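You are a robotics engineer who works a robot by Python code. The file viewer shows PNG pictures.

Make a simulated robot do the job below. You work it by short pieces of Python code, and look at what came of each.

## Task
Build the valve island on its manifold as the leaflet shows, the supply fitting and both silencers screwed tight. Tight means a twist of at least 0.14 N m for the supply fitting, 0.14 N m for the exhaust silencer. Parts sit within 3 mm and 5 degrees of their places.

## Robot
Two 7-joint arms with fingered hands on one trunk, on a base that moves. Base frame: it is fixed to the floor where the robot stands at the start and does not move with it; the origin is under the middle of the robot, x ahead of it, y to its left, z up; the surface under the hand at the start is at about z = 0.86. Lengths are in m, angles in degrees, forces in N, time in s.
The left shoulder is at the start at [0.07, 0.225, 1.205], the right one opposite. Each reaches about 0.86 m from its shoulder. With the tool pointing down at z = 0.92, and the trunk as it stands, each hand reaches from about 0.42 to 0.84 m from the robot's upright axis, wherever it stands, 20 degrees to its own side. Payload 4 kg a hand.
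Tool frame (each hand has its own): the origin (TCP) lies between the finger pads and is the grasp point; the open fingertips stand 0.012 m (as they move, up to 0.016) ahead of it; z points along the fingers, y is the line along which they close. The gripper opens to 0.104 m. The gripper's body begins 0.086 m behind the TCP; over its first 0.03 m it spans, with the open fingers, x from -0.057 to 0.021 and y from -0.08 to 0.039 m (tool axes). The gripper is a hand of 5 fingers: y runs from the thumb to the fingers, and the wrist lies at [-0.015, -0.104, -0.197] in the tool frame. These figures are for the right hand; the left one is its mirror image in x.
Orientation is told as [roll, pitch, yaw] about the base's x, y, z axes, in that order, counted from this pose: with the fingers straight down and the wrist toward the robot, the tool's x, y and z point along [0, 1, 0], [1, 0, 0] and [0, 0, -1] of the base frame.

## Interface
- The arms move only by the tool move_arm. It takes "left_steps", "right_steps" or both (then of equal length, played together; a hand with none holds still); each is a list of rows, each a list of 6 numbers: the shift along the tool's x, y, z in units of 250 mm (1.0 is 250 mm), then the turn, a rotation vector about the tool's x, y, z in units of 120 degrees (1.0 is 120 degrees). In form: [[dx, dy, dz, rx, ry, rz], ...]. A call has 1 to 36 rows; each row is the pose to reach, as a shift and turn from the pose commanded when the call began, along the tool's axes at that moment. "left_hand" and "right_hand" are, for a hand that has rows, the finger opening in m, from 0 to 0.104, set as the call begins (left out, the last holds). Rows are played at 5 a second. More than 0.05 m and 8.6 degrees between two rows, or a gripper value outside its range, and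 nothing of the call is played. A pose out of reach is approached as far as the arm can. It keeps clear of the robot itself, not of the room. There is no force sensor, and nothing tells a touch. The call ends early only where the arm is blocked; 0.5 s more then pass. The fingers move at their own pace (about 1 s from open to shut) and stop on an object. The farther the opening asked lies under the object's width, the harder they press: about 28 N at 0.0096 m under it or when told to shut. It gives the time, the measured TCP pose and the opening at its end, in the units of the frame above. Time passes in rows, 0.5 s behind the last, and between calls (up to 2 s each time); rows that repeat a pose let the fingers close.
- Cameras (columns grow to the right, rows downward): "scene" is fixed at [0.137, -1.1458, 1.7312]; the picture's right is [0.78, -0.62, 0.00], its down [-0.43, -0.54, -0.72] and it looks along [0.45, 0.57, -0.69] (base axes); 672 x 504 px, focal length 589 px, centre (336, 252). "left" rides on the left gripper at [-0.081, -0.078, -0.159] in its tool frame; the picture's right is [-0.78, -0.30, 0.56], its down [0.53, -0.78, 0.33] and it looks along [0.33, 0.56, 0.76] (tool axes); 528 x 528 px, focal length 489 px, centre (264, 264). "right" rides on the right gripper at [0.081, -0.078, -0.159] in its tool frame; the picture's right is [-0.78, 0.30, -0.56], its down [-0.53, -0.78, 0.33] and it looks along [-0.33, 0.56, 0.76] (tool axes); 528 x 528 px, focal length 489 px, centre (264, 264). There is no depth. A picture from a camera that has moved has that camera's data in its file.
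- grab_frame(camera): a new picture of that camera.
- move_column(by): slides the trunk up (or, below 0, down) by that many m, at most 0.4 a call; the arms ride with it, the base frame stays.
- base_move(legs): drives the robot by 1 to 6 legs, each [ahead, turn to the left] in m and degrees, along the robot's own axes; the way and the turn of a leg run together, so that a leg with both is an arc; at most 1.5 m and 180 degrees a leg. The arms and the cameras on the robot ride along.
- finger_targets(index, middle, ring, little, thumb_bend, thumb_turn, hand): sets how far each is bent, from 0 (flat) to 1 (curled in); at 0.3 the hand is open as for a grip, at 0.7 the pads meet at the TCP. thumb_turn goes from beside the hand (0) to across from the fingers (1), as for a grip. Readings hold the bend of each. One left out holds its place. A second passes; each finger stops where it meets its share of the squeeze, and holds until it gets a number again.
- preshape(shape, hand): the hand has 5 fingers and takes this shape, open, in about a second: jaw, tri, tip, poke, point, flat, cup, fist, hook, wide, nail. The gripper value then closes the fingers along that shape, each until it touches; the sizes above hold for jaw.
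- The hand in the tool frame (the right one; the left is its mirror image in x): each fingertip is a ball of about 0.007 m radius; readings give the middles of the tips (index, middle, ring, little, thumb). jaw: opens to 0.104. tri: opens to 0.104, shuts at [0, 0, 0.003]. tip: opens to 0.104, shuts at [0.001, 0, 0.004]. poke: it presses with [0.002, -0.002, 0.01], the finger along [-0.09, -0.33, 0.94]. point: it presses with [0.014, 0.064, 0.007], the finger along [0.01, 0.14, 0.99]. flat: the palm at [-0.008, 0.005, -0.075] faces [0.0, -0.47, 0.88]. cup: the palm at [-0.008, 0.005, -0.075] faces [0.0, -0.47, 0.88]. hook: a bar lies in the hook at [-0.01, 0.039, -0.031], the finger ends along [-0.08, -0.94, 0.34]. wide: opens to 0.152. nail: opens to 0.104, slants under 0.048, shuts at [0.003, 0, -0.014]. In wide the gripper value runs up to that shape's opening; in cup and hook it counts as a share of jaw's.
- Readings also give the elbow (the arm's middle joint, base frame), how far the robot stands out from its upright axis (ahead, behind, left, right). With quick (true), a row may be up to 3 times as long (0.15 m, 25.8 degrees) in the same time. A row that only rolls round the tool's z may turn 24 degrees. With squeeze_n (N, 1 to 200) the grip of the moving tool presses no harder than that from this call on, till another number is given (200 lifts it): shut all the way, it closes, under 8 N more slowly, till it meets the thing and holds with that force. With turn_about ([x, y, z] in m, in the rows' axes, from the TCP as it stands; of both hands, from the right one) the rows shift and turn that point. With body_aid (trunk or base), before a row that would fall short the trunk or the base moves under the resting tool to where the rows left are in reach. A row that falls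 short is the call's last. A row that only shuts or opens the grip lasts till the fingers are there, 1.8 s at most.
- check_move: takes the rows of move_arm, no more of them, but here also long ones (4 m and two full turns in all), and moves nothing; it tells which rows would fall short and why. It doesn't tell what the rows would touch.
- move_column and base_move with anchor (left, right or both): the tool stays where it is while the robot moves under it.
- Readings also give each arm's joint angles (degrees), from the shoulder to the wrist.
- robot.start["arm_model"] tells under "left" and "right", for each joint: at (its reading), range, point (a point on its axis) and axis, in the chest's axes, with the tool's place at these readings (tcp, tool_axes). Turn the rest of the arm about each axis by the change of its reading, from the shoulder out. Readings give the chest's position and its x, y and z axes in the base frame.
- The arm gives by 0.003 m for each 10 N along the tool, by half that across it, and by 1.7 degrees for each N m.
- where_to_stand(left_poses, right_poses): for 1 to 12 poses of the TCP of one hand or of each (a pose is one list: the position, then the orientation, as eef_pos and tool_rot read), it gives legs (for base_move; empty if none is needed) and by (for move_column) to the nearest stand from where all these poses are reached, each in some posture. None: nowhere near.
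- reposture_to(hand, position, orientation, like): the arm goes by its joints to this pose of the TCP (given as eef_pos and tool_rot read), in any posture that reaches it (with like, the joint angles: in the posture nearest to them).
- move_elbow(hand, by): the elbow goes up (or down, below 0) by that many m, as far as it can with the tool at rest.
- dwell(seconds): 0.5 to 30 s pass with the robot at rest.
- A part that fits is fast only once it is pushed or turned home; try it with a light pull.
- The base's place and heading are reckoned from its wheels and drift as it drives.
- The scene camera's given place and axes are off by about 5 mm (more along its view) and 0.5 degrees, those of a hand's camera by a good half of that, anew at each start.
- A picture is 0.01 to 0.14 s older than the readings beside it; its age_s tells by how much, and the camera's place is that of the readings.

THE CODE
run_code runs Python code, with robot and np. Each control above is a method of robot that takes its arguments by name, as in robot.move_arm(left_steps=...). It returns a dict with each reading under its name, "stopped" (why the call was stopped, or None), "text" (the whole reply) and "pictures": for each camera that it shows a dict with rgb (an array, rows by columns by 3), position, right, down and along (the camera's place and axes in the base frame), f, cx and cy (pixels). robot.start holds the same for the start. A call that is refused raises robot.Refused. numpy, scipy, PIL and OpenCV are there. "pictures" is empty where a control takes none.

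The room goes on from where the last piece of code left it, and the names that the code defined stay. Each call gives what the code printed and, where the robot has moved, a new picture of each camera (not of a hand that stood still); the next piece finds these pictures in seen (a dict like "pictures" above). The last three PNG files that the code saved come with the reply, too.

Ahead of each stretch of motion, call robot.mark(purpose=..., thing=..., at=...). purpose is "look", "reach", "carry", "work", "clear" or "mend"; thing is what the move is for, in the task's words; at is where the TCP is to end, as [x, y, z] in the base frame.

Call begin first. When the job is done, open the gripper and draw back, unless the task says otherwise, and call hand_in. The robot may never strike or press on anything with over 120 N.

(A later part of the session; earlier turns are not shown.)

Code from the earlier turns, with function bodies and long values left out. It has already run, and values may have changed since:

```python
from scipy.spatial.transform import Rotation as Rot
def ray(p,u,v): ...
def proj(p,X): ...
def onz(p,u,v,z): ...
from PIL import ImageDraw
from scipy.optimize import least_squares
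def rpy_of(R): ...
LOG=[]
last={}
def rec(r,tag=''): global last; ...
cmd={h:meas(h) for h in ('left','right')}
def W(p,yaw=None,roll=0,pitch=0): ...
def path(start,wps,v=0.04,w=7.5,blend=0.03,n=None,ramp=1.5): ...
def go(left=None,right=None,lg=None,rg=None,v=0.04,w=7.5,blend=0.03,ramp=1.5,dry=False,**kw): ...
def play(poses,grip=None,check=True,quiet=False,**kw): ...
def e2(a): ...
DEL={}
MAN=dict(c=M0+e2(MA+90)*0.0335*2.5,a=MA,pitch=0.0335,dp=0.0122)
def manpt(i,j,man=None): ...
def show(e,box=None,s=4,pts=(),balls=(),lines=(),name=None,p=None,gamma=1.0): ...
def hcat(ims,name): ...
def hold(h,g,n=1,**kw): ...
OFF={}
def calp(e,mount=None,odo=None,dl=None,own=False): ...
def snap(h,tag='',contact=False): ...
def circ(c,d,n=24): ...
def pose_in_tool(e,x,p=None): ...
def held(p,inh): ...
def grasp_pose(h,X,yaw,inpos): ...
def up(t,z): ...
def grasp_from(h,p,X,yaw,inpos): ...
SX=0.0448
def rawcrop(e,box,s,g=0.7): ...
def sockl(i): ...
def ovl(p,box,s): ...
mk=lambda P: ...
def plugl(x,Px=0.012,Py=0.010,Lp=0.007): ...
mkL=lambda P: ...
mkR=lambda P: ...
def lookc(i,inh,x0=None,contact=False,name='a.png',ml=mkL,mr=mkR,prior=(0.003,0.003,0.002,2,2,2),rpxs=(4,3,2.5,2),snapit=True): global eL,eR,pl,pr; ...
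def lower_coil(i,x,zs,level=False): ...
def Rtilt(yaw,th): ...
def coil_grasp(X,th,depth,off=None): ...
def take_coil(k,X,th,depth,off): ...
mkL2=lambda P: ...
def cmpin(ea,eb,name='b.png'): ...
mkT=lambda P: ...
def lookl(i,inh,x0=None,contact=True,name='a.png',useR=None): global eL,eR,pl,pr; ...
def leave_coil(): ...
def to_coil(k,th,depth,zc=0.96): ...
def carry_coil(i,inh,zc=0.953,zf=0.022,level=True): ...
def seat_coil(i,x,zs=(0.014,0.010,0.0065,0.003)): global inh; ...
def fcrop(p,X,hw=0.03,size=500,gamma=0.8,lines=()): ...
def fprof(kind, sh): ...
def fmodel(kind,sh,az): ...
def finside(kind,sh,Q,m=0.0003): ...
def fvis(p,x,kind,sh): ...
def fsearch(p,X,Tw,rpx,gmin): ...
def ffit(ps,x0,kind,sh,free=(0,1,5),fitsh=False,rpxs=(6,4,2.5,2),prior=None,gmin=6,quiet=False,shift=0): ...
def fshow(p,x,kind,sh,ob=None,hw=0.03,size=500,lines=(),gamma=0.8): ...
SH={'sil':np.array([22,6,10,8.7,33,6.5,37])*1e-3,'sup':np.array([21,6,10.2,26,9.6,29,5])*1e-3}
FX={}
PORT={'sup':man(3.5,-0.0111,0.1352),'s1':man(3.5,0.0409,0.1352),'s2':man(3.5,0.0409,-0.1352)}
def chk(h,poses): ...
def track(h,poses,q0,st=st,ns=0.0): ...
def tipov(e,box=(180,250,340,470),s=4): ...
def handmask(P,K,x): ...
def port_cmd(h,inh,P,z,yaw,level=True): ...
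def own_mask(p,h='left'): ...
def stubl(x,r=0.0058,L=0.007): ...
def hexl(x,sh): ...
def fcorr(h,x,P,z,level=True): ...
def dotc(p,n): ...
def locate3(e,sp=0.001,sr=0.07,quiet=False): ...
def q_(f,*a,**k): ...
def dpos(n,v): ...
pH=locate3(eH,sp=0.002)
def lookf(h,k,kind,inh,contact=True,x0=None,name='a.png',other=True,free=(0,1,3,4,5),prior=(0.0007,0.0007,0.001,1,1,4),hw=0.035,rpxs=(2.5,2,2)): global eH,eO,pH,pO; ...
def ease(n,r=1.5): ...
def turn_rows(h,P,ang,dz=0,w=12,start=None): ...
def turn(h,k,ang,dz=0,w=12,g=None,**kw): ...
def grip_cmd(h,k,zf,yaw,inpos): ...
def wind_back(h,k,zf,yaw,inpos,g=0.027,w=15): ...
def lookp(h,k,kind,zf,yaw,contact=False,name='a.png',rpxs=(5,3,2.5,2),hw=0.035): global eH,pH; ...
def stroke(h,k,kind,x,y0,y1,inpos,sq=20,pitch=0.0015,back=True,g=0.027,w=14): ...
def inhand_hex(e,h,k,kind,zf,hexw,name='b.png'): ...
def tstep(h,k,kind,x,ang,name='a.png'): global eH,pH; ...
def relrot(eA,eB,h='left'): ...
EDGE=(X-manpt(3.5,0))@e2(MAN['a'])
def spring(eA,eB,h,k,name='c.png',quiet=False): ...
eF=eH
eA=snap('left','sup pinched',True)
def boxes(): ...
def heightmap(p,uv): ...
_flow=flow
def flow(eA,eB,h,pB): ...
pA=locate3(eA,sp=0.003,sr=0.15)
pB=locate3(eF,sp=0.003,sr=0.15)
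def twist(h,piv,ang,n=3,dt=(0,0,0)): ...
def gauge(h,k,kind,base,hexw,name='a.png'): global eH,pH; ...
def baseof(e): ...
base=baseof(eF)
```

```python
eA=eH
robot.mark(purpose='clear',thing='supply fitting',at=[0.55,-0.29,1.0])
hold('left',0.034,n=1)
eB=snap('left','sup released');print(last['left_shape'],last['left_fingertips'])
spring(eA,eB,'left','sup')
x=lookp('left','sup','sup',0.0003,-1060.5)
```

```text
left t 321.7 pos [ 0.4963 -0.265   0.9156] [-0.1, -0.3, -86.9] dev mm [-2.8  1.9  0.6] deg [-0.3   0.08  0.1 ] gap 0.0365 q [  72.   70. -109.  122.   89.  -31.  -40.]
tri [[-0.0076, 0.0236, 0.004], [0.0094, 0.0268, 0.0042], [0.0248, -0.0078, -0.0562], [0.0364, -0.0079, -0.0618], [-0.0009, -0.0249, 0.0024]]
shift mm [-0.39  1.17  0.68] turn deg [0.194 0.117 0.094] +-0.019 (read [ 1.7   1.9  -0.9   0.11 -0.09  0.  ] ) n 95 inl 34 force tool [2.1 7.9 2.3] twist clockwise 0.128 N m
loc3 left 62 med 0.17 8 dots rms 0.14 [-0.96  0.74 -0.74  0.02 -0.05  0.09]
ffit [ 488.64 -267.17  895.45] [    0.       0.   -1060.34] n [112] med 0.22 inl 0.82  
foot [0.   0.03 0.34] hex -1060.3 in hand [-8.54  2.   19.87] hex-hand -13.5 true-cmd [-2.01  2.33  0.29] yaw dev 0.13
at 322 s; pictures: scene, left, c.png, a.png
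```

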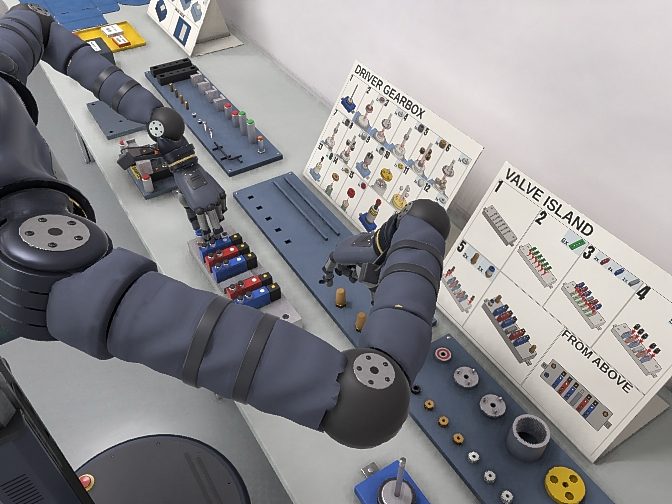

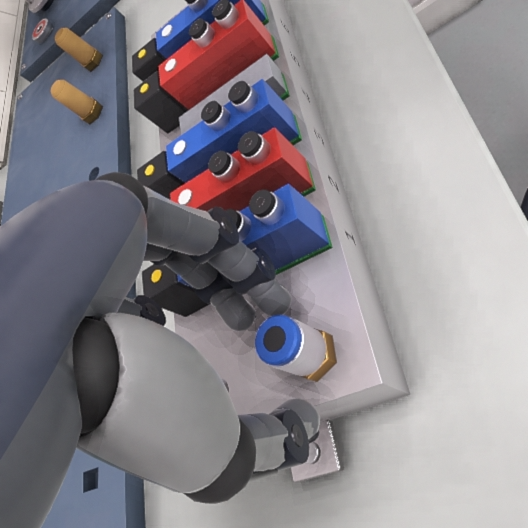

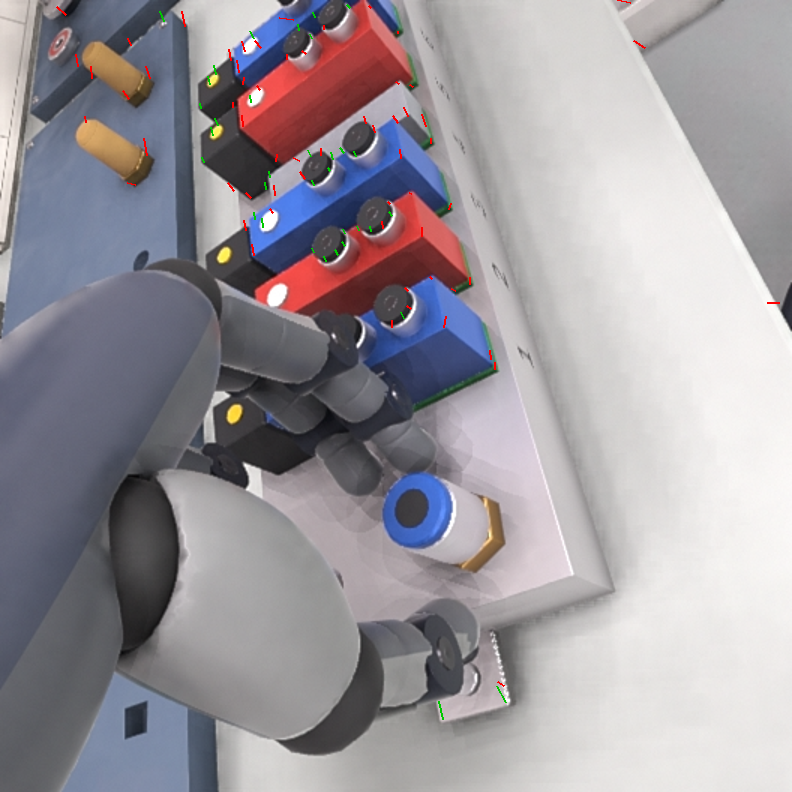

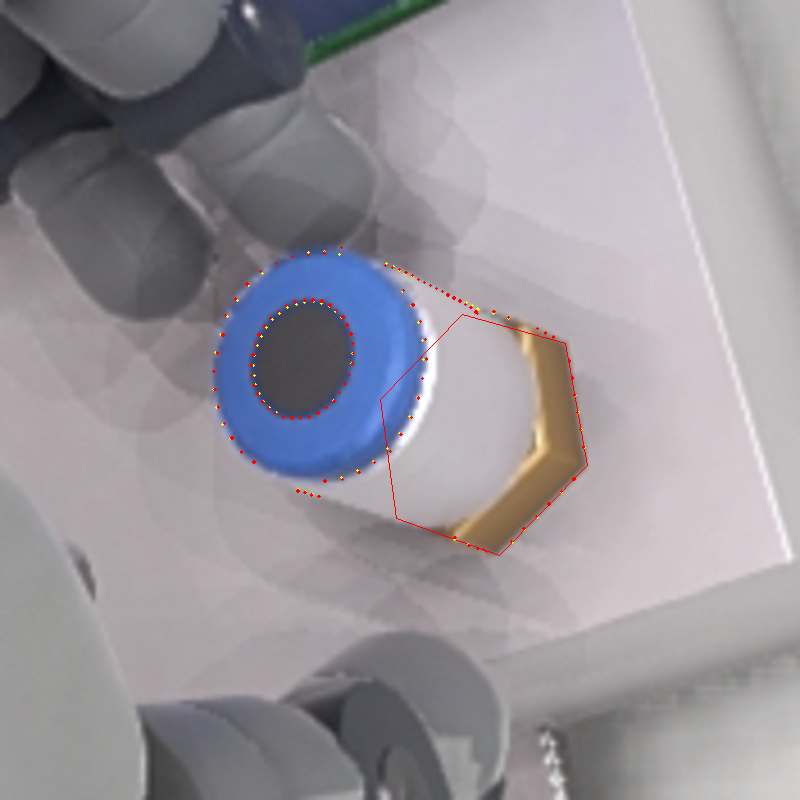

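```python
eC=snap('left','sup released');pC=locate3(eC,sp=0.003,sr=0.15);print(last['t'],(pC['tp']-eC['cp'])*1e3,np.degrees(Rot.from_matrix(pC['tR']@eC['cR'].T).as_rotvec()),last['left_eef_pos'],last['left_fingertips'],last['left_finger_gap'],eB['age_s'],eC['age_s'])
eR=snap('right','look');pr=locate3(eR)
show(pr,(270,0,400,100),9,p=pr,gamma=0.8).save('a.png')
show(pC,(170,170,330,340),6,p=pC,gamma=0.7).save('b.png')
for e in LOG:
    if e['i']>=175 and e['cam']=='left' and not e.get('contact') and e['i'] in DEL:
        q=calp(e,own=True);print(e['i'],e['tag'],np.round(rpy_of(e['cR'])[2]),np.round((q['tp']-e['cp'])*1e3,2),np.round((e['tp']-e['cp'])*1e3,1))
```

```text
loc3 left 66 med 0.15 8 dots rms 0.13 [-1.    0.75 -0.76  0.02 -0.14  0.1 ]
321.7 [-2.0418  2.3424  0.2698] [-0.2966 -0.0676  0.1437] [0.4963, -0.265, 0.9156] [[-0.0076, 0.0236, 0.004], [0.0094, 0.0268, 0.0042], [0.0248, -0.0078, -0.0562], [0.0364, -0.0079, -0.0618], [-0.0009, -0.0249, 0.0024]] 0.0365 0.074 0.074
loc3 right 71 med 0.26 10 dots rms 0.07 [-0.13  1.13  0.6  -0.01  0.    0.08]
175 sup hover -82.0 [-0.44  0.88  1.44] [-1.7  1.4  1.7]
182 sup port -82.0 [-0.69  1.04  2.14] [1.4 0.8 2. ]
184 sup port -72.0 [-0.16  1.6   1.58] [0.8 1.7 2.2]
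186 sup port -72.0 [-0.55  1.28  1.87] [-0.2  1.4  2.1]
188 sup port -72.0 [-1.06  1.36  1.8 ] [-0.6 -0.3  1.8]
190 sup port -72.0 [-0.78  0.35  1.6 ] [-0.  -0.2  1.7]
192 sup port -72.0 [-1.27  0.63  1.13] [-1.   0.6  0.6]
195 sup released -142.0 [-1.22  1.44  0.41] [0.9 1.5 1.5]
196 sup port -64.0 [0.41 0.84 1.34] [1.5 1.4 1.7]
200 sup released -87.0 [-2.02  2.32  0.23] [-2.8  1.9  0.6]
201 sup port -87.0 [-2.01  2.33  0.29] [-2.8  1.9  0.6]
202 sup released -87.0 [-2.04  2.34  0.27] [-2.8  1.9  0.6]
at 322 s; pictures: a.png, b.png
```

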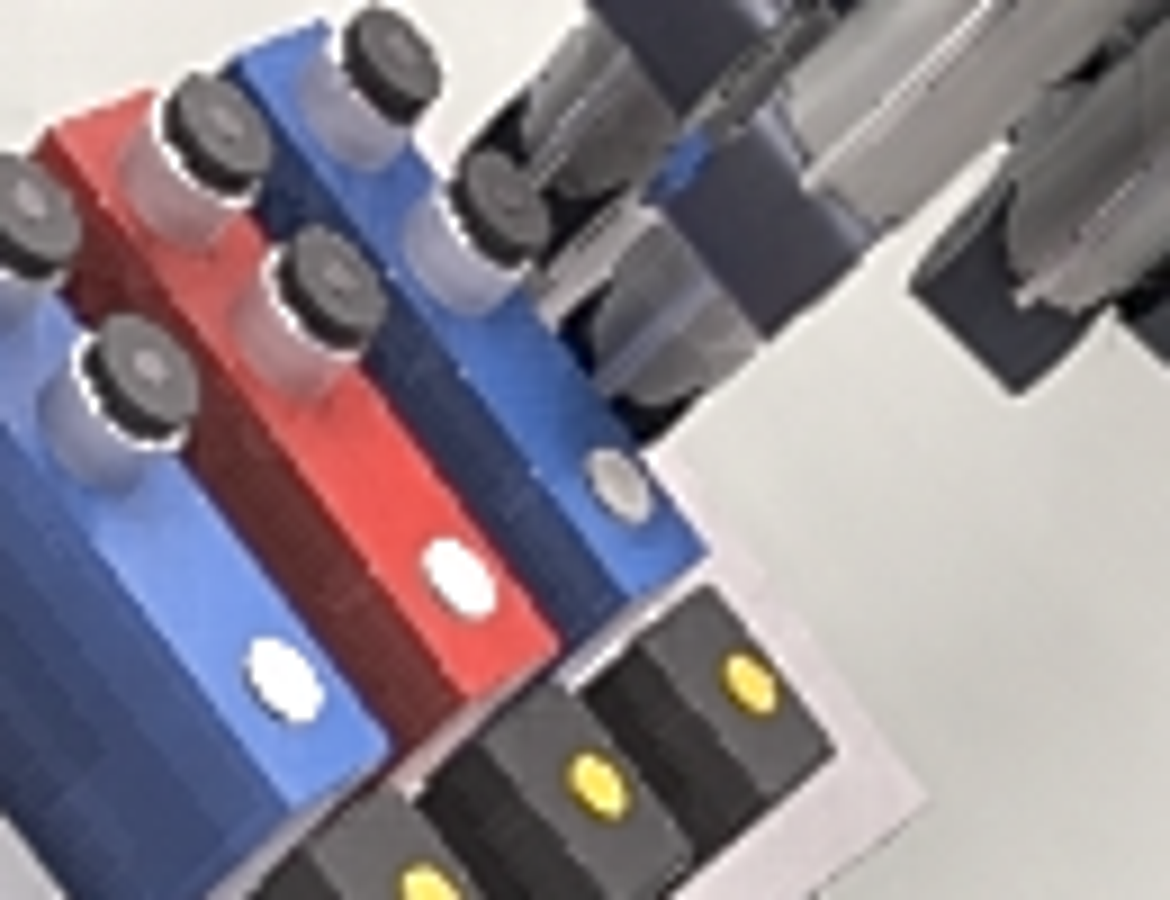

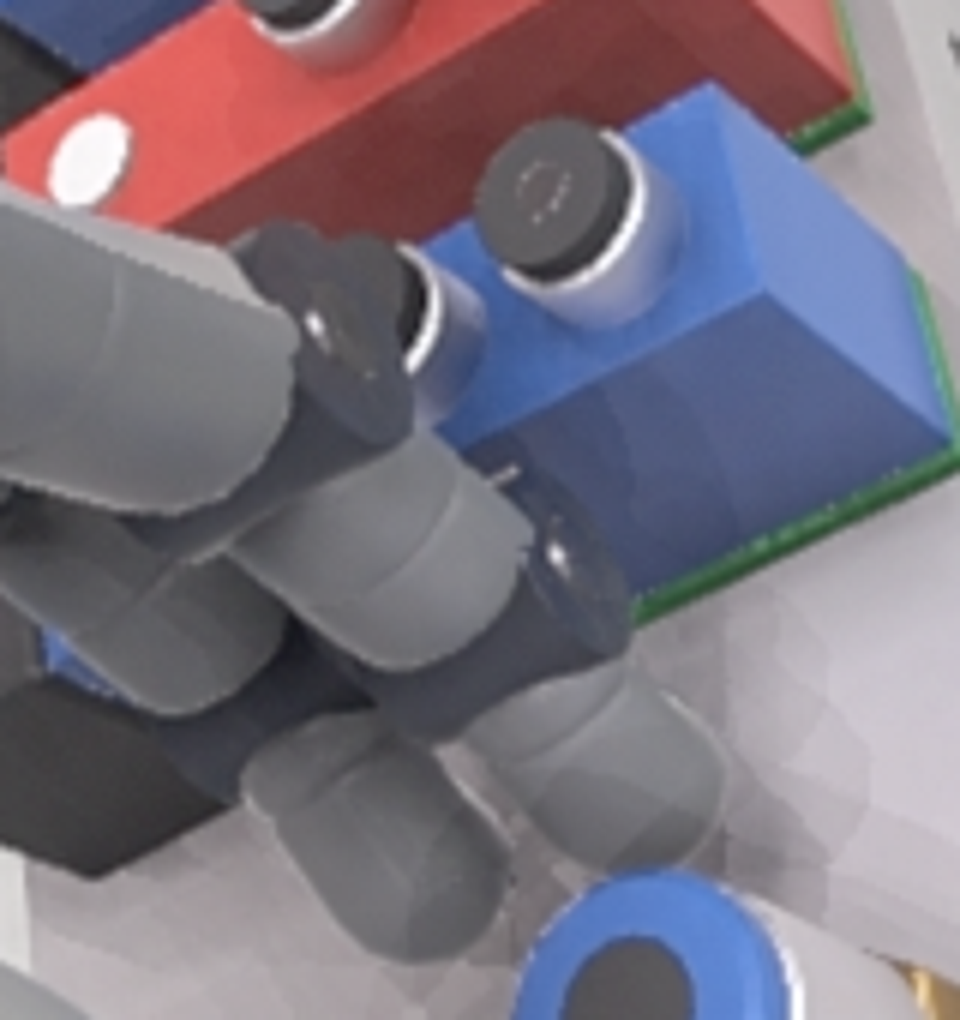

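```python
rec(robot.dwell(seconds=1.0))
eC=snap('left','sup released');pC=locate3(eC,sp=0.003,sr=0.15);print(last['t'],(pC['tp']-eC['cp'])*1e3,np.degrees(Rot.from_matrix(pC['tR']@eC['cR'].T).as_rotvec()),last['left_eef_pos'],last['left_fingertips'],last['left_finger_gap'])
pA=locate3(eA,sp=0.003,sr=0.15);print((pA['tp']-eA['cp'])*1e3,np.degrees(Rot.from_matrix(pA['tR']@eA['cR'].T).as_rotvec()))
spring(eA,eC,'left','sup')
```

```text
loc3 left 67 med 0.16 8 dots rms 0.09 [-0.73  1.1  -0.76  0.02 -0.08  0.12]
322.7 [-1.6763  2.862   0.2409] [-0.2269  0.0023  0.1673] [0.4967, -0.2645, 0.9155] [[-0.0076, 0.0236, 0.004], [0.0088, 0.0278, 0.0046], [0.0248, -0.0078, -0.0562], [0.0364, -0.0079, -0.0618], [-0.0005, -0.0251, 0.0032]] 0.0369
loc3 left 55 med 0.14 8 dots rms 0.16 [-1.09 -0.67  0.41  0.02 -0.02  0.07]
[-2.3349  3.2188  0.5213] [-0.1656  0.0268  0.2468]
shift mm [-0.69  0.49  0.48] turn deg [0.09  0.048 0.061] +-0.009 (read [ 1.3   1.4  -0.8   0.01 -0.1   0.  ] ) n 115 inl 101 force tool [4.4 3.5 1.6] twist clockwise 0.078 N m
at 323 s; pictures: scene, c.png
```

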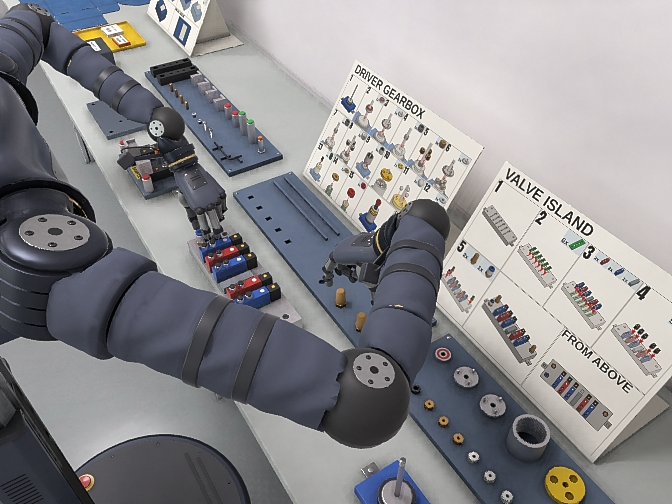

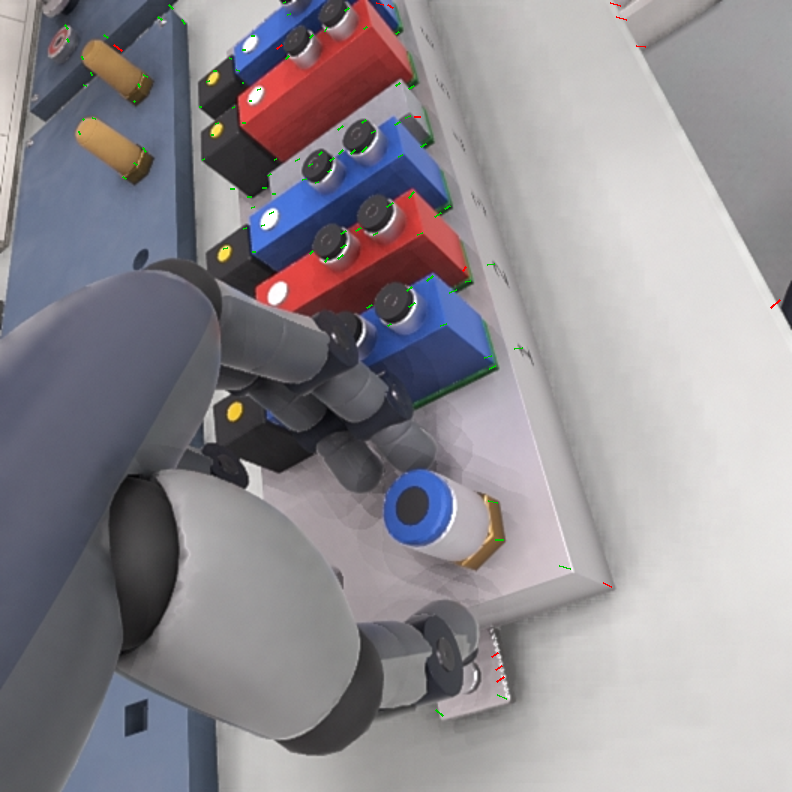

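```python
robot.mark(purpose='clear',thing='supply fitting',at=[0.55,-0.29,1.0])
hold('left',0.027,n=3)
eC=snap('left','sup released');pC=locate3(eC,sp=0.003,sr=0.15);print(last['t'],(pC['tp']-eC['cp'])*1e3,np.degrees(Rot.from_matrix(pC['tR']@eC['cR'].T).as_rotvec()),last['left_eef_pos'],last['left_fingertips'],last['left_finger_gap'])
spring(eA,eC,'left','sup')
```

```text
left t 324.2 pos [ 0.4982 -0.267   0.9164] [0.0, -0.3, -87.0] dev mm [-0.9 -0.1  1.4] deg [-0.3  -0.02  0.  ] gap 0.0273 q [  72.   70. -109.  122.   89.  -31.  -40.]
loc3 left 69 med 0.15 8 dots rms 0.16 [-0.88 -0.59  0.2   0.05 -0.11  0.09]
324.2 [-1.2567  0.587   1.1804] [-0.2732 -0.1021  0.1307] [0.4982, -0.267, 0.9164] [[-0.0078, 0.0213, 0.0036], [0.0092, 0.0196, 0.004], [0.0248, -0.0071, -0.055], [0.0356, -0.0088, -0.0618], [0.0, -0.0223, 0.0019]] 0.0273
shift mm [-1.17  2.64 -0.51] turn deg [0.152 0.132 0.136] +-0.009 (read [-0.2   3.9  -1.7   0.1   0.01  0.1 ] ) n 109 inl 96 force tool [ 6.8 18.  -1.6] twist clockwise 0.249 N m
at 324 s; pictures: scene, left, c.png
```

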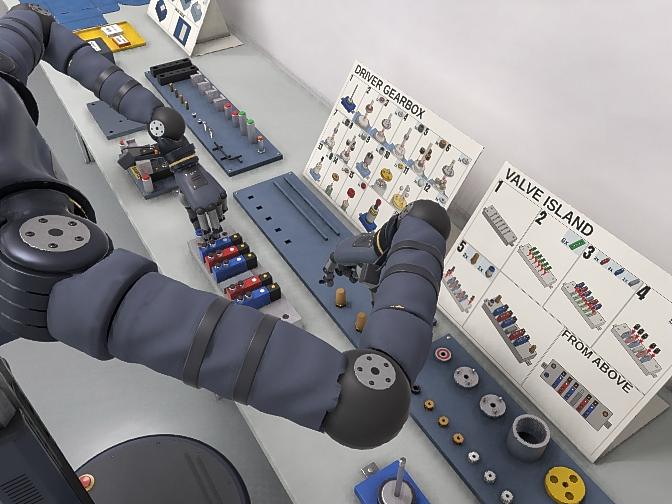

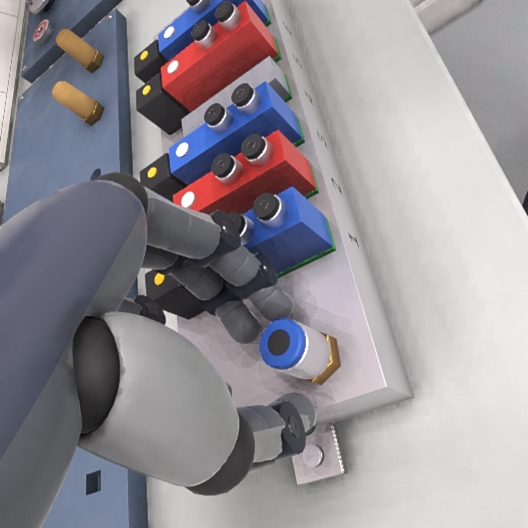

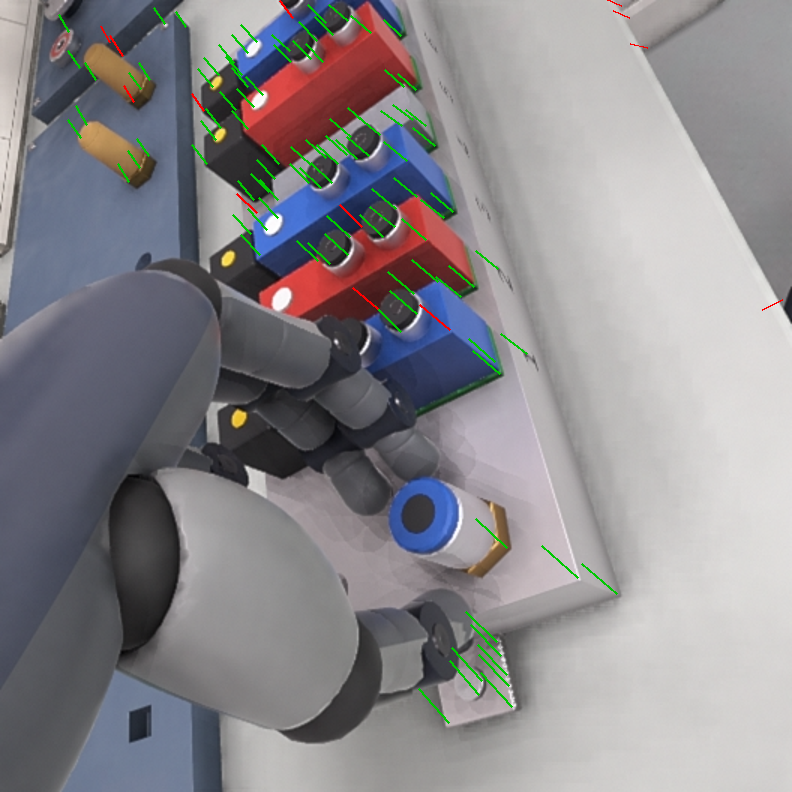

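```python
S=FX['s2'][:3];INR=(-0.0003,0.0015,0.0235)
t=grasp_pose('right',S,110,INR)
LOBS=W([0.555,-0.30,1.0],-100)
robot.mark(purpose='reach',thing='exhaust silencer',at=list(map(float,t[0])))
rec(robot.preshape(shape='tri',hand='right'))
go(left=[up(cmd['left'],0.975),LOBS],right=[up(t,0.975),up(t,0.936)],rg=0.031,v=0.025,blend=0.02)
e=snap('right','s2 above');p=locate3(e);p['fmask']=own_mask(p,'right')
x=ffit([p],FX['s2'],'sil',SH['sil'],free=(0,1),rpxs=(5,3,2.5,2));print('d',(x-FX['s2'])[:3]*1e3,'tp-cp',(p['tp']-e['cp'])*1e3,last['right_fingertips'])
fshow(p,x,'sil',SH['sil'],ffit.ob[0],hw=0.06,size=800).save('a.png')
P=PORT['s2']+[0,0,0.028]
print(chk('right',[up(cmd['right'],0.97),W(np.r_[P[:2],0.97],170),W(np.r_[P[:2],0.95],222)]+[W(P,y) for y in range(222,30,-12)]))
```

```text
left t 327.0 pos [ 0.5562 -0.2994  1.0022] [-0.3, 0.0, -100.2] dev mm [1.2 0.6 2.2] deg [ 0.05  0.3  -0.2 ] gap 0.0269 q [ 81.  61. -99. 114. 109. -50. -53.]
right t 327.0 pos [ 0.6157 -0.6381  0.9372] [-0.1, 0.0, 109.8] dev mm [ 1.  -0.3  1.2] deg [ 0.03 -0.09 -0.2 ] gap 0.0303 q [ 65.  41. -81.  78. 111. -74. -87.]
loc3 right 84 med 0.20 7 dots rms 0.08 [ 0.8   0.72  0.48 -0.01 -0.05  0.02]
ffit [ 614.65 -637.37  877.34] [ 0.    0.   -5.24] n [86] med 0.14 inl 0.84  
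d [ 0.1508 -0.0759  0.    ] tp-cp [ 1.2398 -0.2056  1.1741] [[0.0078, 0.0209, 0.004], [-0.0088, 0.0215, 0.0046], [-0.0254, -0.0069, -0.0555], [-0.0359, -0.0081, -0.0617], [-0.0003, -0.0217, 0.0027]]
every row is in reach
right fingertips at the last pose, as now bent (base frame): [[0.524, -0.521, 0.92], [0.535, -0.534, 0.92], [0.525, -0.565, 0.98], [0.531, -0.574, 0.986], [0.497, -0.556, 0.921]]
at 327 s; pictures: scene, right, left, a.png
```

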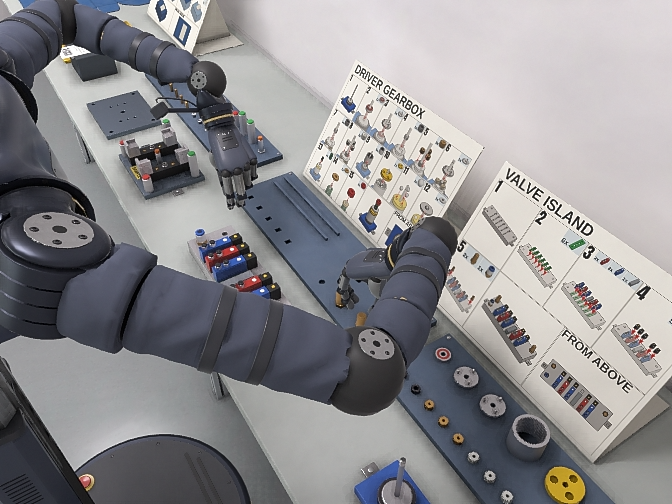

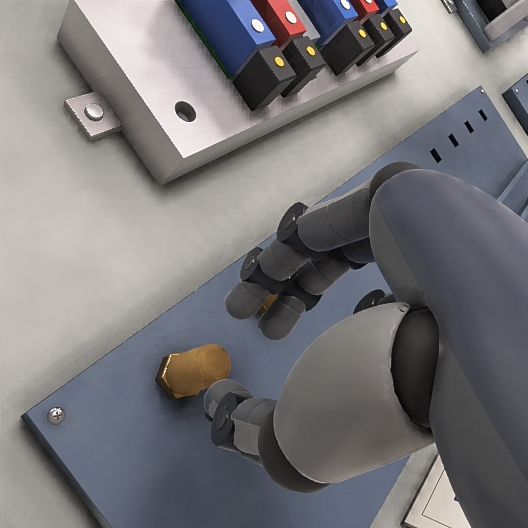

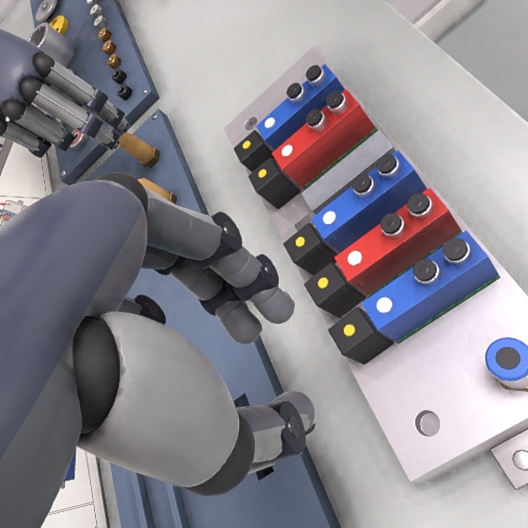

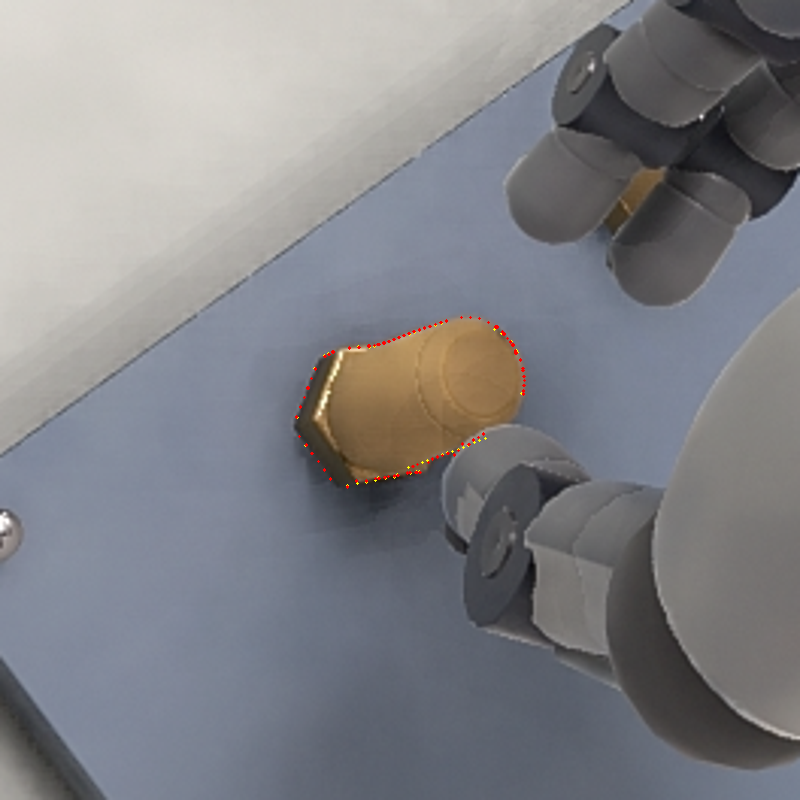

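```python
t=grasp_from('right',dict(tp=p['tp'],cp=e['cp']),x[:3],110,INR)
go(right=[t],v=0.012)
hold('right',0,n=4,squeeze_n=20)
e=snap('right','s2 closed');p=locate3(e);p['fmask']=own_mask(p,'right');print(last['right_fingertips'])
x=ffit([p],x,'sil',SH['sil'],free=(0,1,3,4,5),rpxs=(4,3,2.5,2),prior=(0.001,0.001,0.002,2,2,4));inh=pose_in_tool(e,x,p);print(inh[0]*1e3)
fshow(p,x,'sil',SH['sil'],ffit.ob[0],hw=0.04,size=800).save('c.png')
assert 0.008<last['right_finger_gap']<0.018
e1=e;OFF['right']=np.array([0.0005,-0.0006,0.0008])
t=port_cmd('right',inh,PORT['s2'],0.027,110,level=False)
robot.mark(purpose='carry',thing='exhaust silencer',at=list(map(float,PORT['s2']+[0,0,0.029])))
s0=cmd['right'];a=[up(s0,s0[0][2]+0.004),up(s0,s0[0][2]+0.013)]
play({'right':a+path(a[-1],[up(s0,0.952),up(t,0.952),t],0.03,7.5,0.015,ramp=1.3)})
eR=snap('right','s2 hover');eL=snap('left','s2 hover');pl=locate3(eL,sp=0.001);pr=locate3(eR,sp=0.001)
x0=held(pr,inh);print((x0[:3]-PORT['s2'])*1e3,x0[3:],(pr['tp']-pr['cp'])*1e3)
ln=[circ(PORT['s2'],0.0127)]
hcat([fshow(p_,x0,'sil',SH['sil'],hw=0.045,size=800,lines=ln) for p_ in (pr,pl)],'a.png')
def cmpin(ea,eb,name='b.png'):
    b=(232,315,347,430) if ea['cam']=='left' else (181,305,306,420);i0=rawcrop(ea,b,7);i1=rawcrop(eb,b,7)
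    for im in (i0,i1):
        d=ImageDraw.Draw(im,'RGBA')
        for k in range(0,905,70): d.line([k,0,k,905],fill=(255,255,0,70));d.line([0,k,905,k],fill=(255,255,0,70))
    hcat([i0,i1],name)
cmpin(e1,eR)
```

```text
right t 328.4 pos [ 0.6149 -0.639   0.9008] [-0.1, 0.0, 109.8] dev mm [ 1.3 -0.3  1.1] deg [ 0.03 -0.09 -0.2 ] gap 0.0306 q [ 62.  39. -81.  74. 110. -72. -90.]
right t 330.3 pos [ 0.6147 -0.6392  0.9007] [0.0, 0.0, 109.8] dev mm [ 1.1 -0.5  1. ] deg [ 0.   0.  -0.2] gap 0.0112 q [ 62.  39. -81.  74. 110. -72. -90.]
loc3 right 68 med 0.16 1 dots rms 0.15 [ 0.86 -0.38  0.53 -0.02 -0.03 -0.02]
[[0.0089, 0.0114, 0.0044], [-0.0099, 0.0126, 0.0037], [-0.025, -0.007, -0.0595], [-0.0367, -0.0066, -0.0667], [0.0006, -0.0121, 0.0025]]
ffit [ 614.8  -637.8   877.34] [-0.99 -0.21 -5.58] n [63] med 0.33 inl 0.70  
[-0.8187  2.2191 23.7479]
right t 332.8 pos [ 0.5122 -0.5435  0.9464] [0.0, 0.0, 109.8] dev mm [-0.1 -0.3  1.3] deg [ 0.   0.  -0.2] gap 0.0106 q [ 64.  43. -86. 106. 100. -61. -62.]
loc3 left 126 med 0.18 10 dots rms 0.08 [-0.37 -0.71 -0.36  0.   -0.06  0.03]
loc3 right 58 med 0.13 1 dots rms 0.01 [ 0.12  0.08 -0.01 -0.   -0.    0.08]
[ 0.0268 -0.0667 27.0921] [-0.9792 -0.171  -5.5181] [ 0.5062 -0.661   0.8927]
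at 333 s; pictures: scene, right, c.png, a.png, b.png
```

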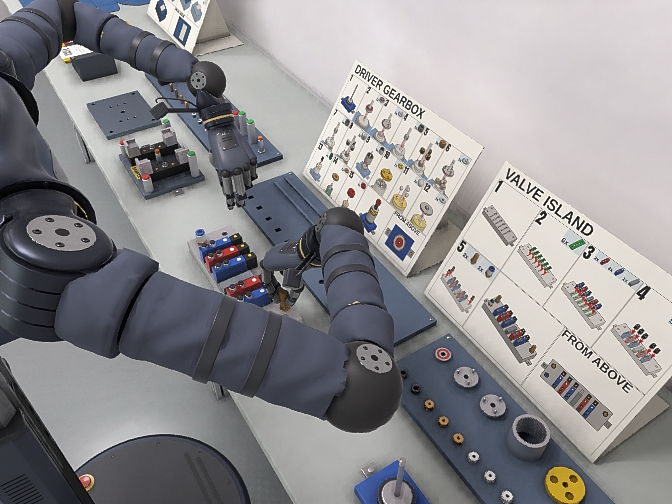

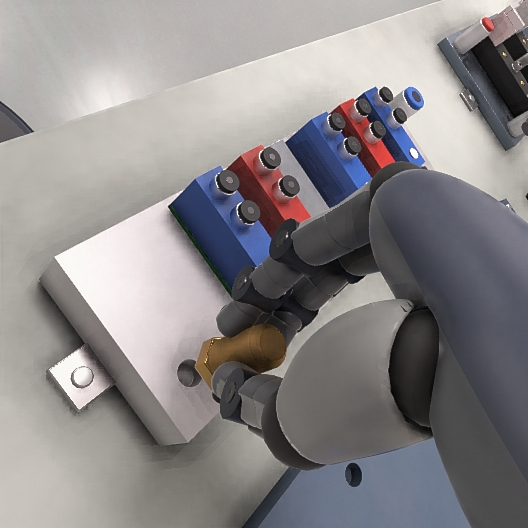

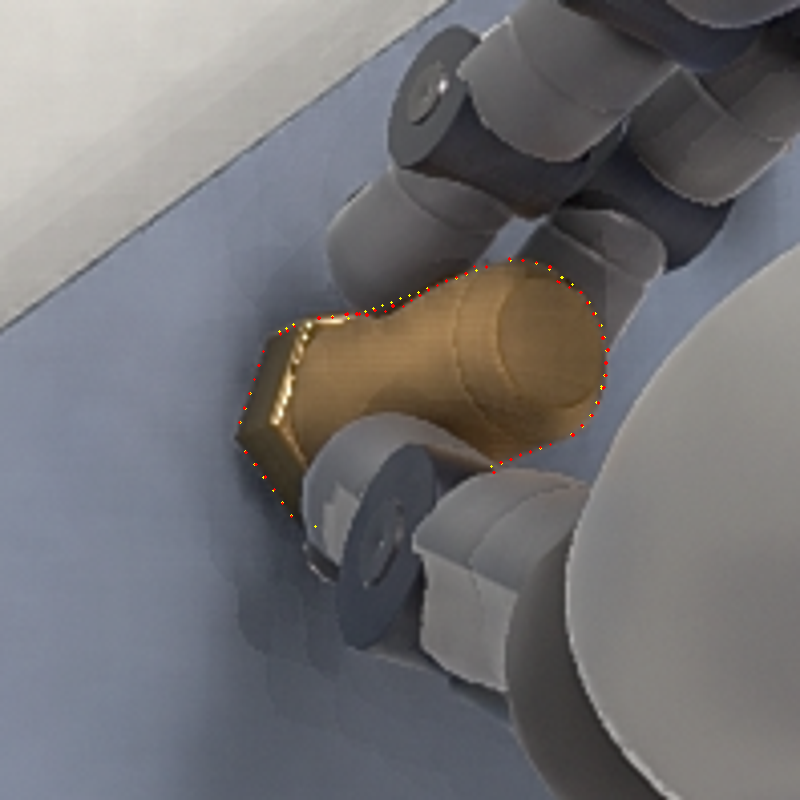

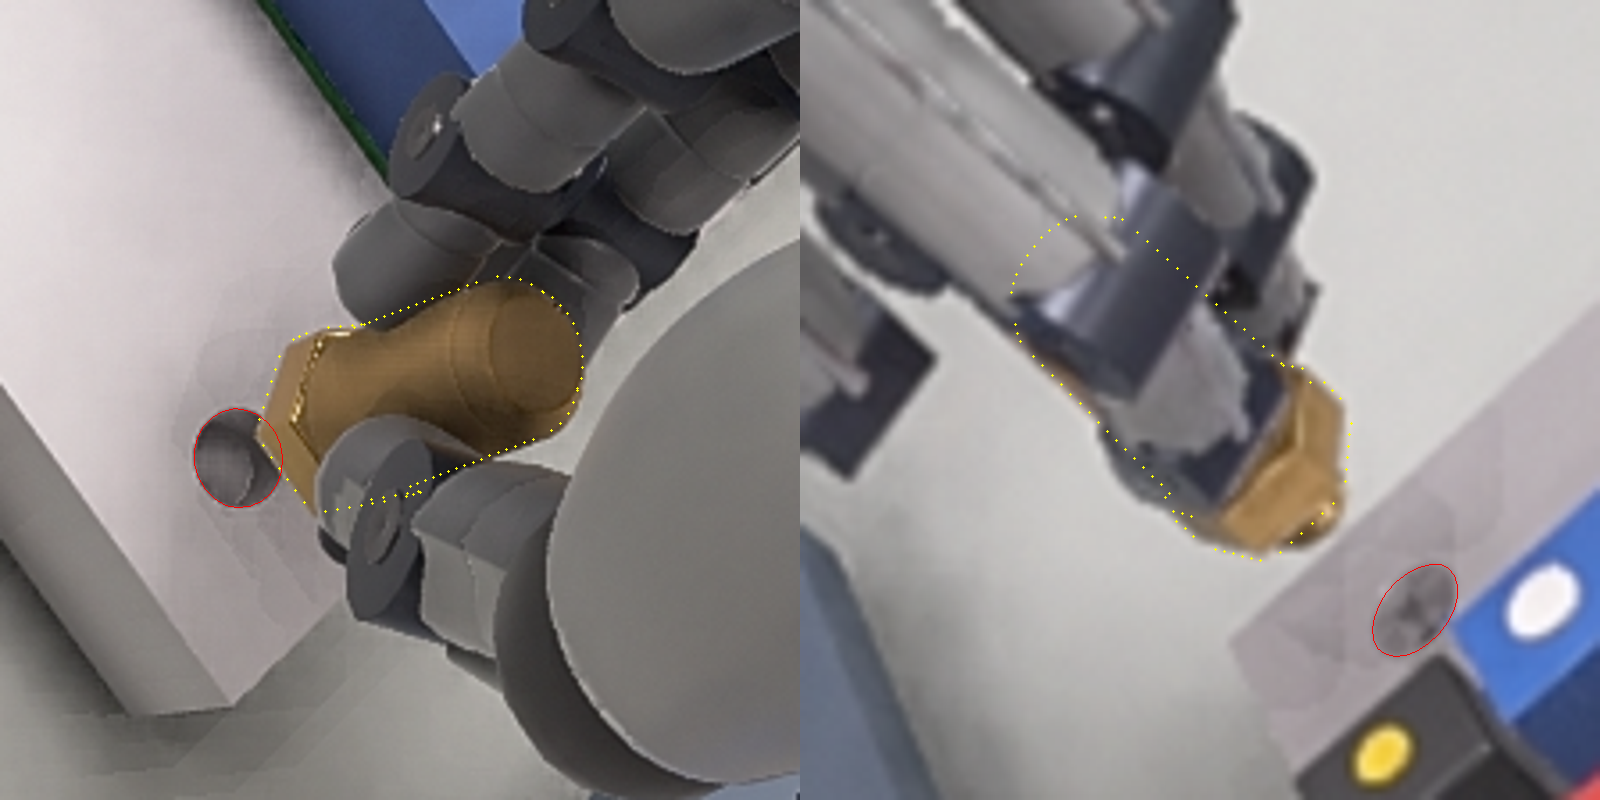

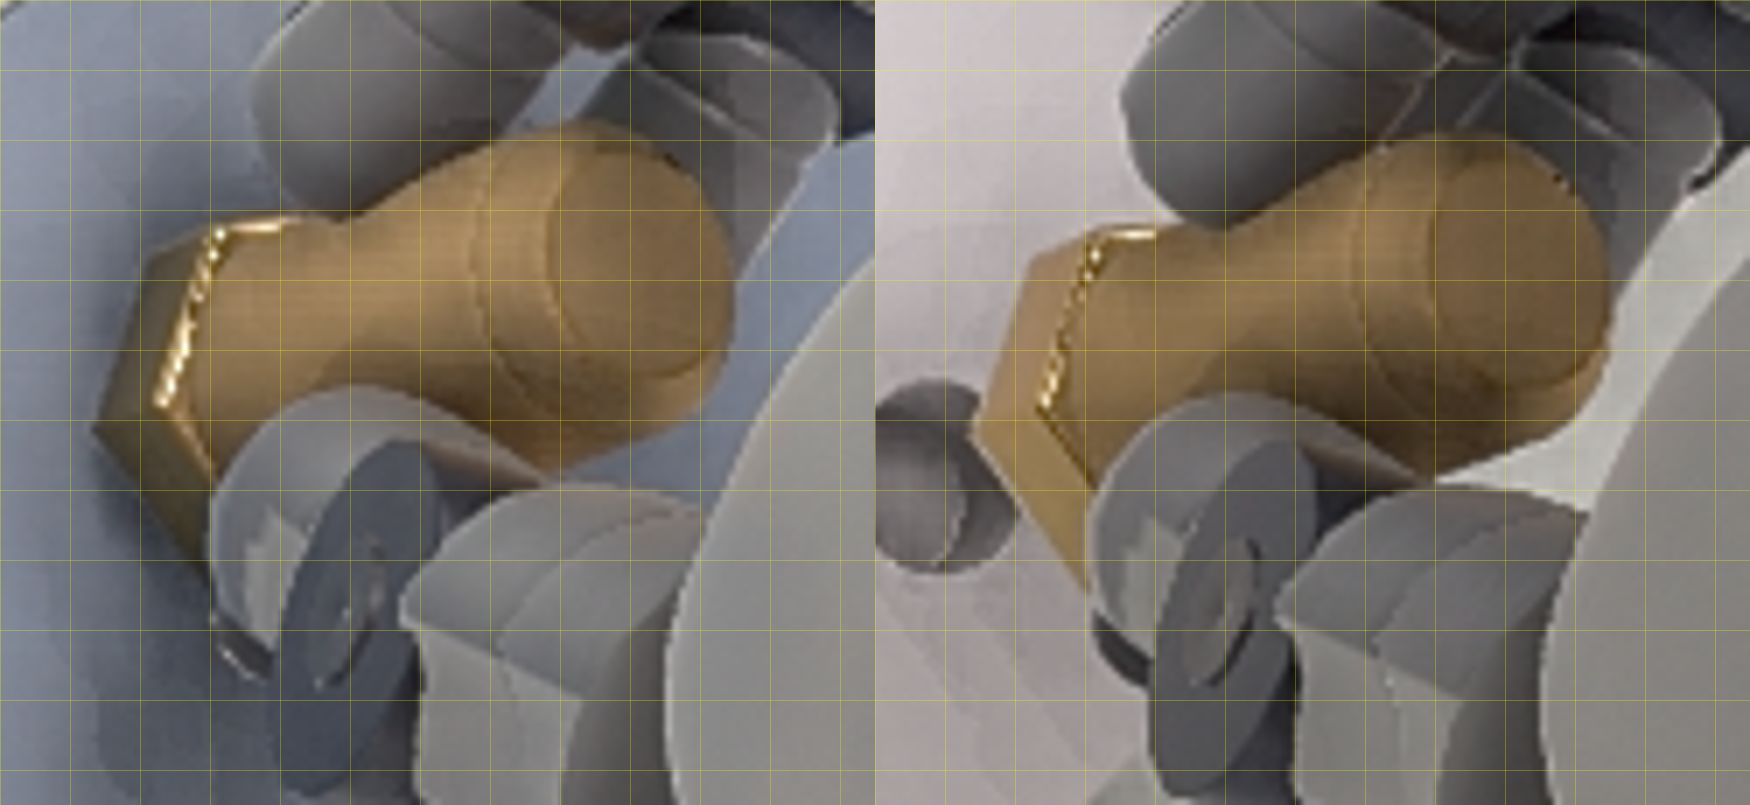

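```python
def portfit(p,P,d=0.0127,keep=None):
    t=np.arange(40)*2*np.pi/40;N=np.c_[np.cos(t),np.sin(t),0*t];T=np.cross([0,0,1.],N);c=P.copy()
    for rpx in (2,1.5,1.5):
        ii=np.arange(40) if keep is None else np.where(keep(proj(p,c+N*d/2)))[0]
        j,E=fsearch(p,c+N[ii]*d/2,T[ii],rpx,6);ii=ii[j]
        def res(v):
            X=P+[v[0]*1e-3,v[1]*1e-3,0]+N[ii]*d/2;u=proj(p,X);tg=proj(p,X+1e-4*T[ii])-u;tg/=np.linalg.norm(tg,axis=1)[:,None];return (E-u)[:,0]*tg[:,1]-(E-u)[:,1]*tg[:,0]
        s_=least_squares(res,[0,0],loss='cauchy',f_scale=0.3);c=P+[s_.x[0]*1e-3,s_.x[1]*1e-3,0]
    print('port off',np.round(s_.x,2),len(ii),'med %.2f'%np.median(np.abs(s_.fun)));return c
def shiftcam(p,d):
    q=dict(p);q['position']=p['position']+d;q['tp']=p['tp']+d;return q
cr=portfit(pr,PORT['s2'],keep=lambda u:~((u[:,0]>193)&(u[:,1]>363)&(u[:,1]<383)));cl=portfit(pl,PORT['s2'])
prs=shiftcam(pr,PORT['s2']-cr);pls=shiftcam(pl,(PORT['s2']-cl)*0.6)
prs['fmask']=own_mask(prs,'right');pls['fmask']=lambda P,K,x:(K==0)|(K==2)
x0=held(prs,inh)
for ps,fr in (([prs],(0,1,3,4,5)),([prs,pls],range(6))):
    x=ffit(ps,x0,'sil',SH['sil'],free=fr,rpxs=(3,2.5,2,2),prior=(0.002,0.002,0.001,3,3,5));print((x[:3]-PORT['s2'])*1e3,pose_in_tool(None,x,prs)[0]*1e3)
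hcat([fshow(p_,x,'sil',SH['sil'],o,hw=0.035,size=800,lines=ln+stubl(x,0.0056)+hexl(x,SH['sil'])[:1]) for p_,o in zip((prs,pls),ffit.ob)],'a.png')
```

```text
port off [-0.01 -0.01] 30 med 0.10
port off [ 0.06 -0.02] 40 med 0.17
ffit [ 513.33 -541.64  922.21] [-1.35 -0.06 -5.64] n [62] med 0.27 inl 0.63  
[ 0.4962 -0.1796 27.0921] [-1.208   1.9454 23.7483]
ffit [ 513.12 -542.    922.9 ] [-1.11 -0.12 -5.1 ] n [62, 24] med 0.30 inl 0.73  
[ 0.2857 -0.5474 27.787 ] [-0.8854  1.6707 23.0534]
at 333 s; pictures: a.png
```

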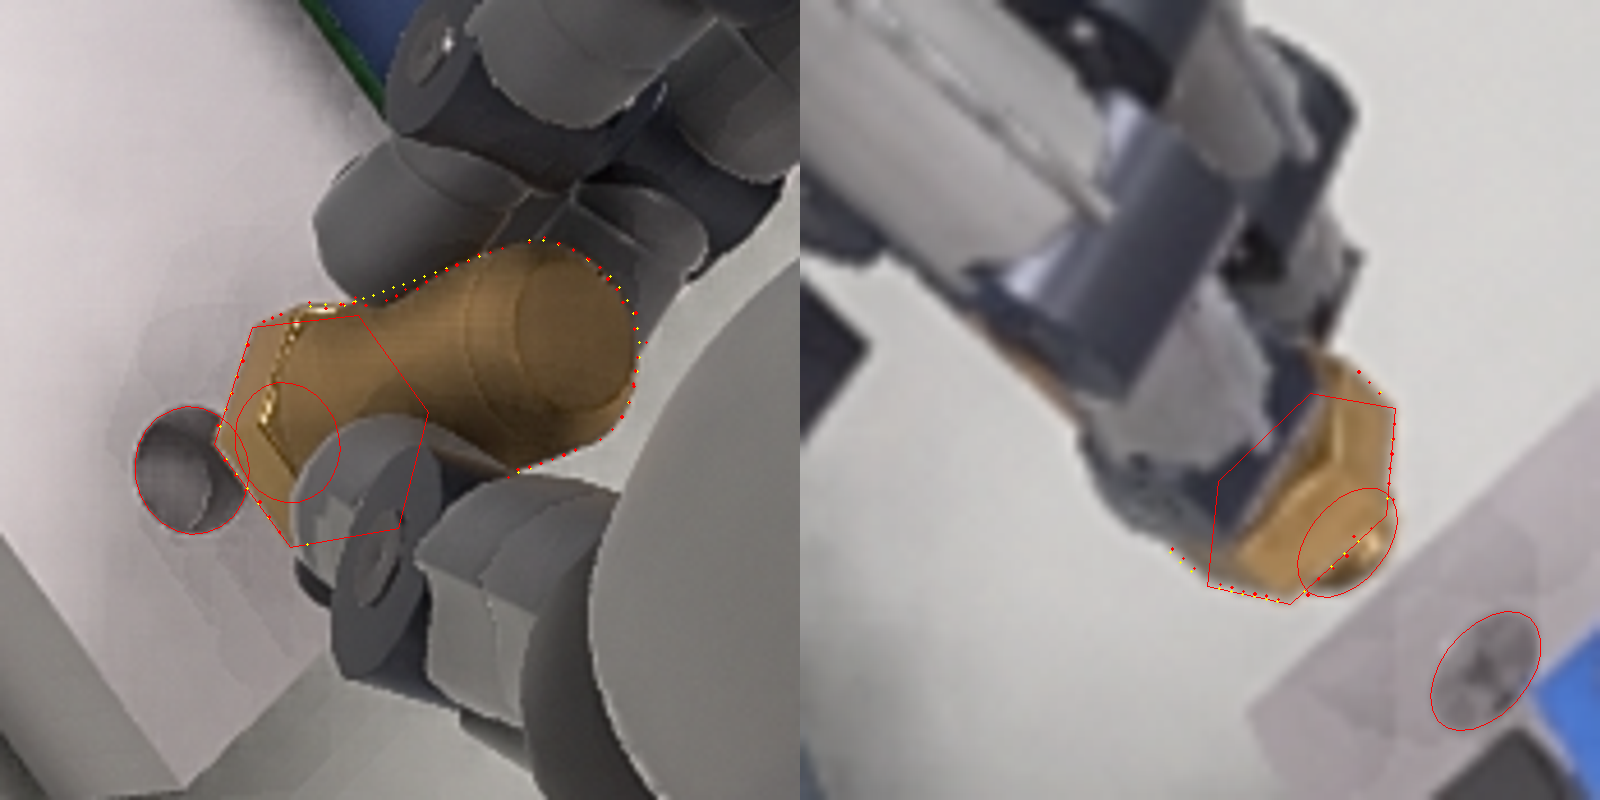

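```python
inh=pose_in_tool(None,x,prs);e1=eR
play({'right':[fcorr('right',x,PORT['s2'],z) for z in (0.023,0.017,0.012,0.009)]})
eR=snap('right','s2 hover');eL=snap('left','s2 hover');pl=locate3(eL,sp=0.001);pr=locate3(eR,sp=0.001)
pr['fmask']=own_mask(pr,'right');pl['fmask']=lambda P,K,x:(K==0)|(K==2)
x0=held(pr,inh);print('by hand',(x0[:3]-PORT['s2'])*1e3,x0[3:],(pr['tp']-pr['cp'])*1e3)
x=ffit([pr,pl],x0,'sil',SH['sil'],free=range(6),rpxs=(2.5,2,2),prior=(0.001,0.001,0.001,1,1,3));print((x[:3]-PORT['s2'])*1e3)
hcat([fshow(p_,x,'sil',SH['sil'],o,hw=0.035,size=800,lines=ln+stubl(x,0.0056)) for p_,o in zip((pr,pl),ffit.ob)],'a.png');cmpin(e1,eR)
```

```text
right t 334.1 pos [ 0.512  -0.5423  0.9264] [-0.3, -1.1, 109.8] dev mm [-0.   0.8  0.2] deg [ 0.02  0.07 -0.2 ] gap 0.0096 q [ 63.  43. -87. 104. 101. -59. -65.]
loc3 left 103 med 0.16 10 dots rms 0.08 [-0.36 -0.58 -0.29 -0.01 -0.05  0.04]
loc3 right 45 med 0.24 3 dots rms 0.08 [ 0.42  0.59 -0.34  0.03  0.01  0.02]
by hand [0.2239 0.7999 8.3659] [ 0.0784  0.1264 -5.0887] [0.7886 0.1133 0.2545]
ffit [ 512.99 -541.25  903.43] [ 0.22  0.87 -4.57] n [61, 24] med 0.36 inl 0.65  
[0.1604 0.2096 8.3088]
at 334 s; pictures: scene, right, a.png, b.png
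```

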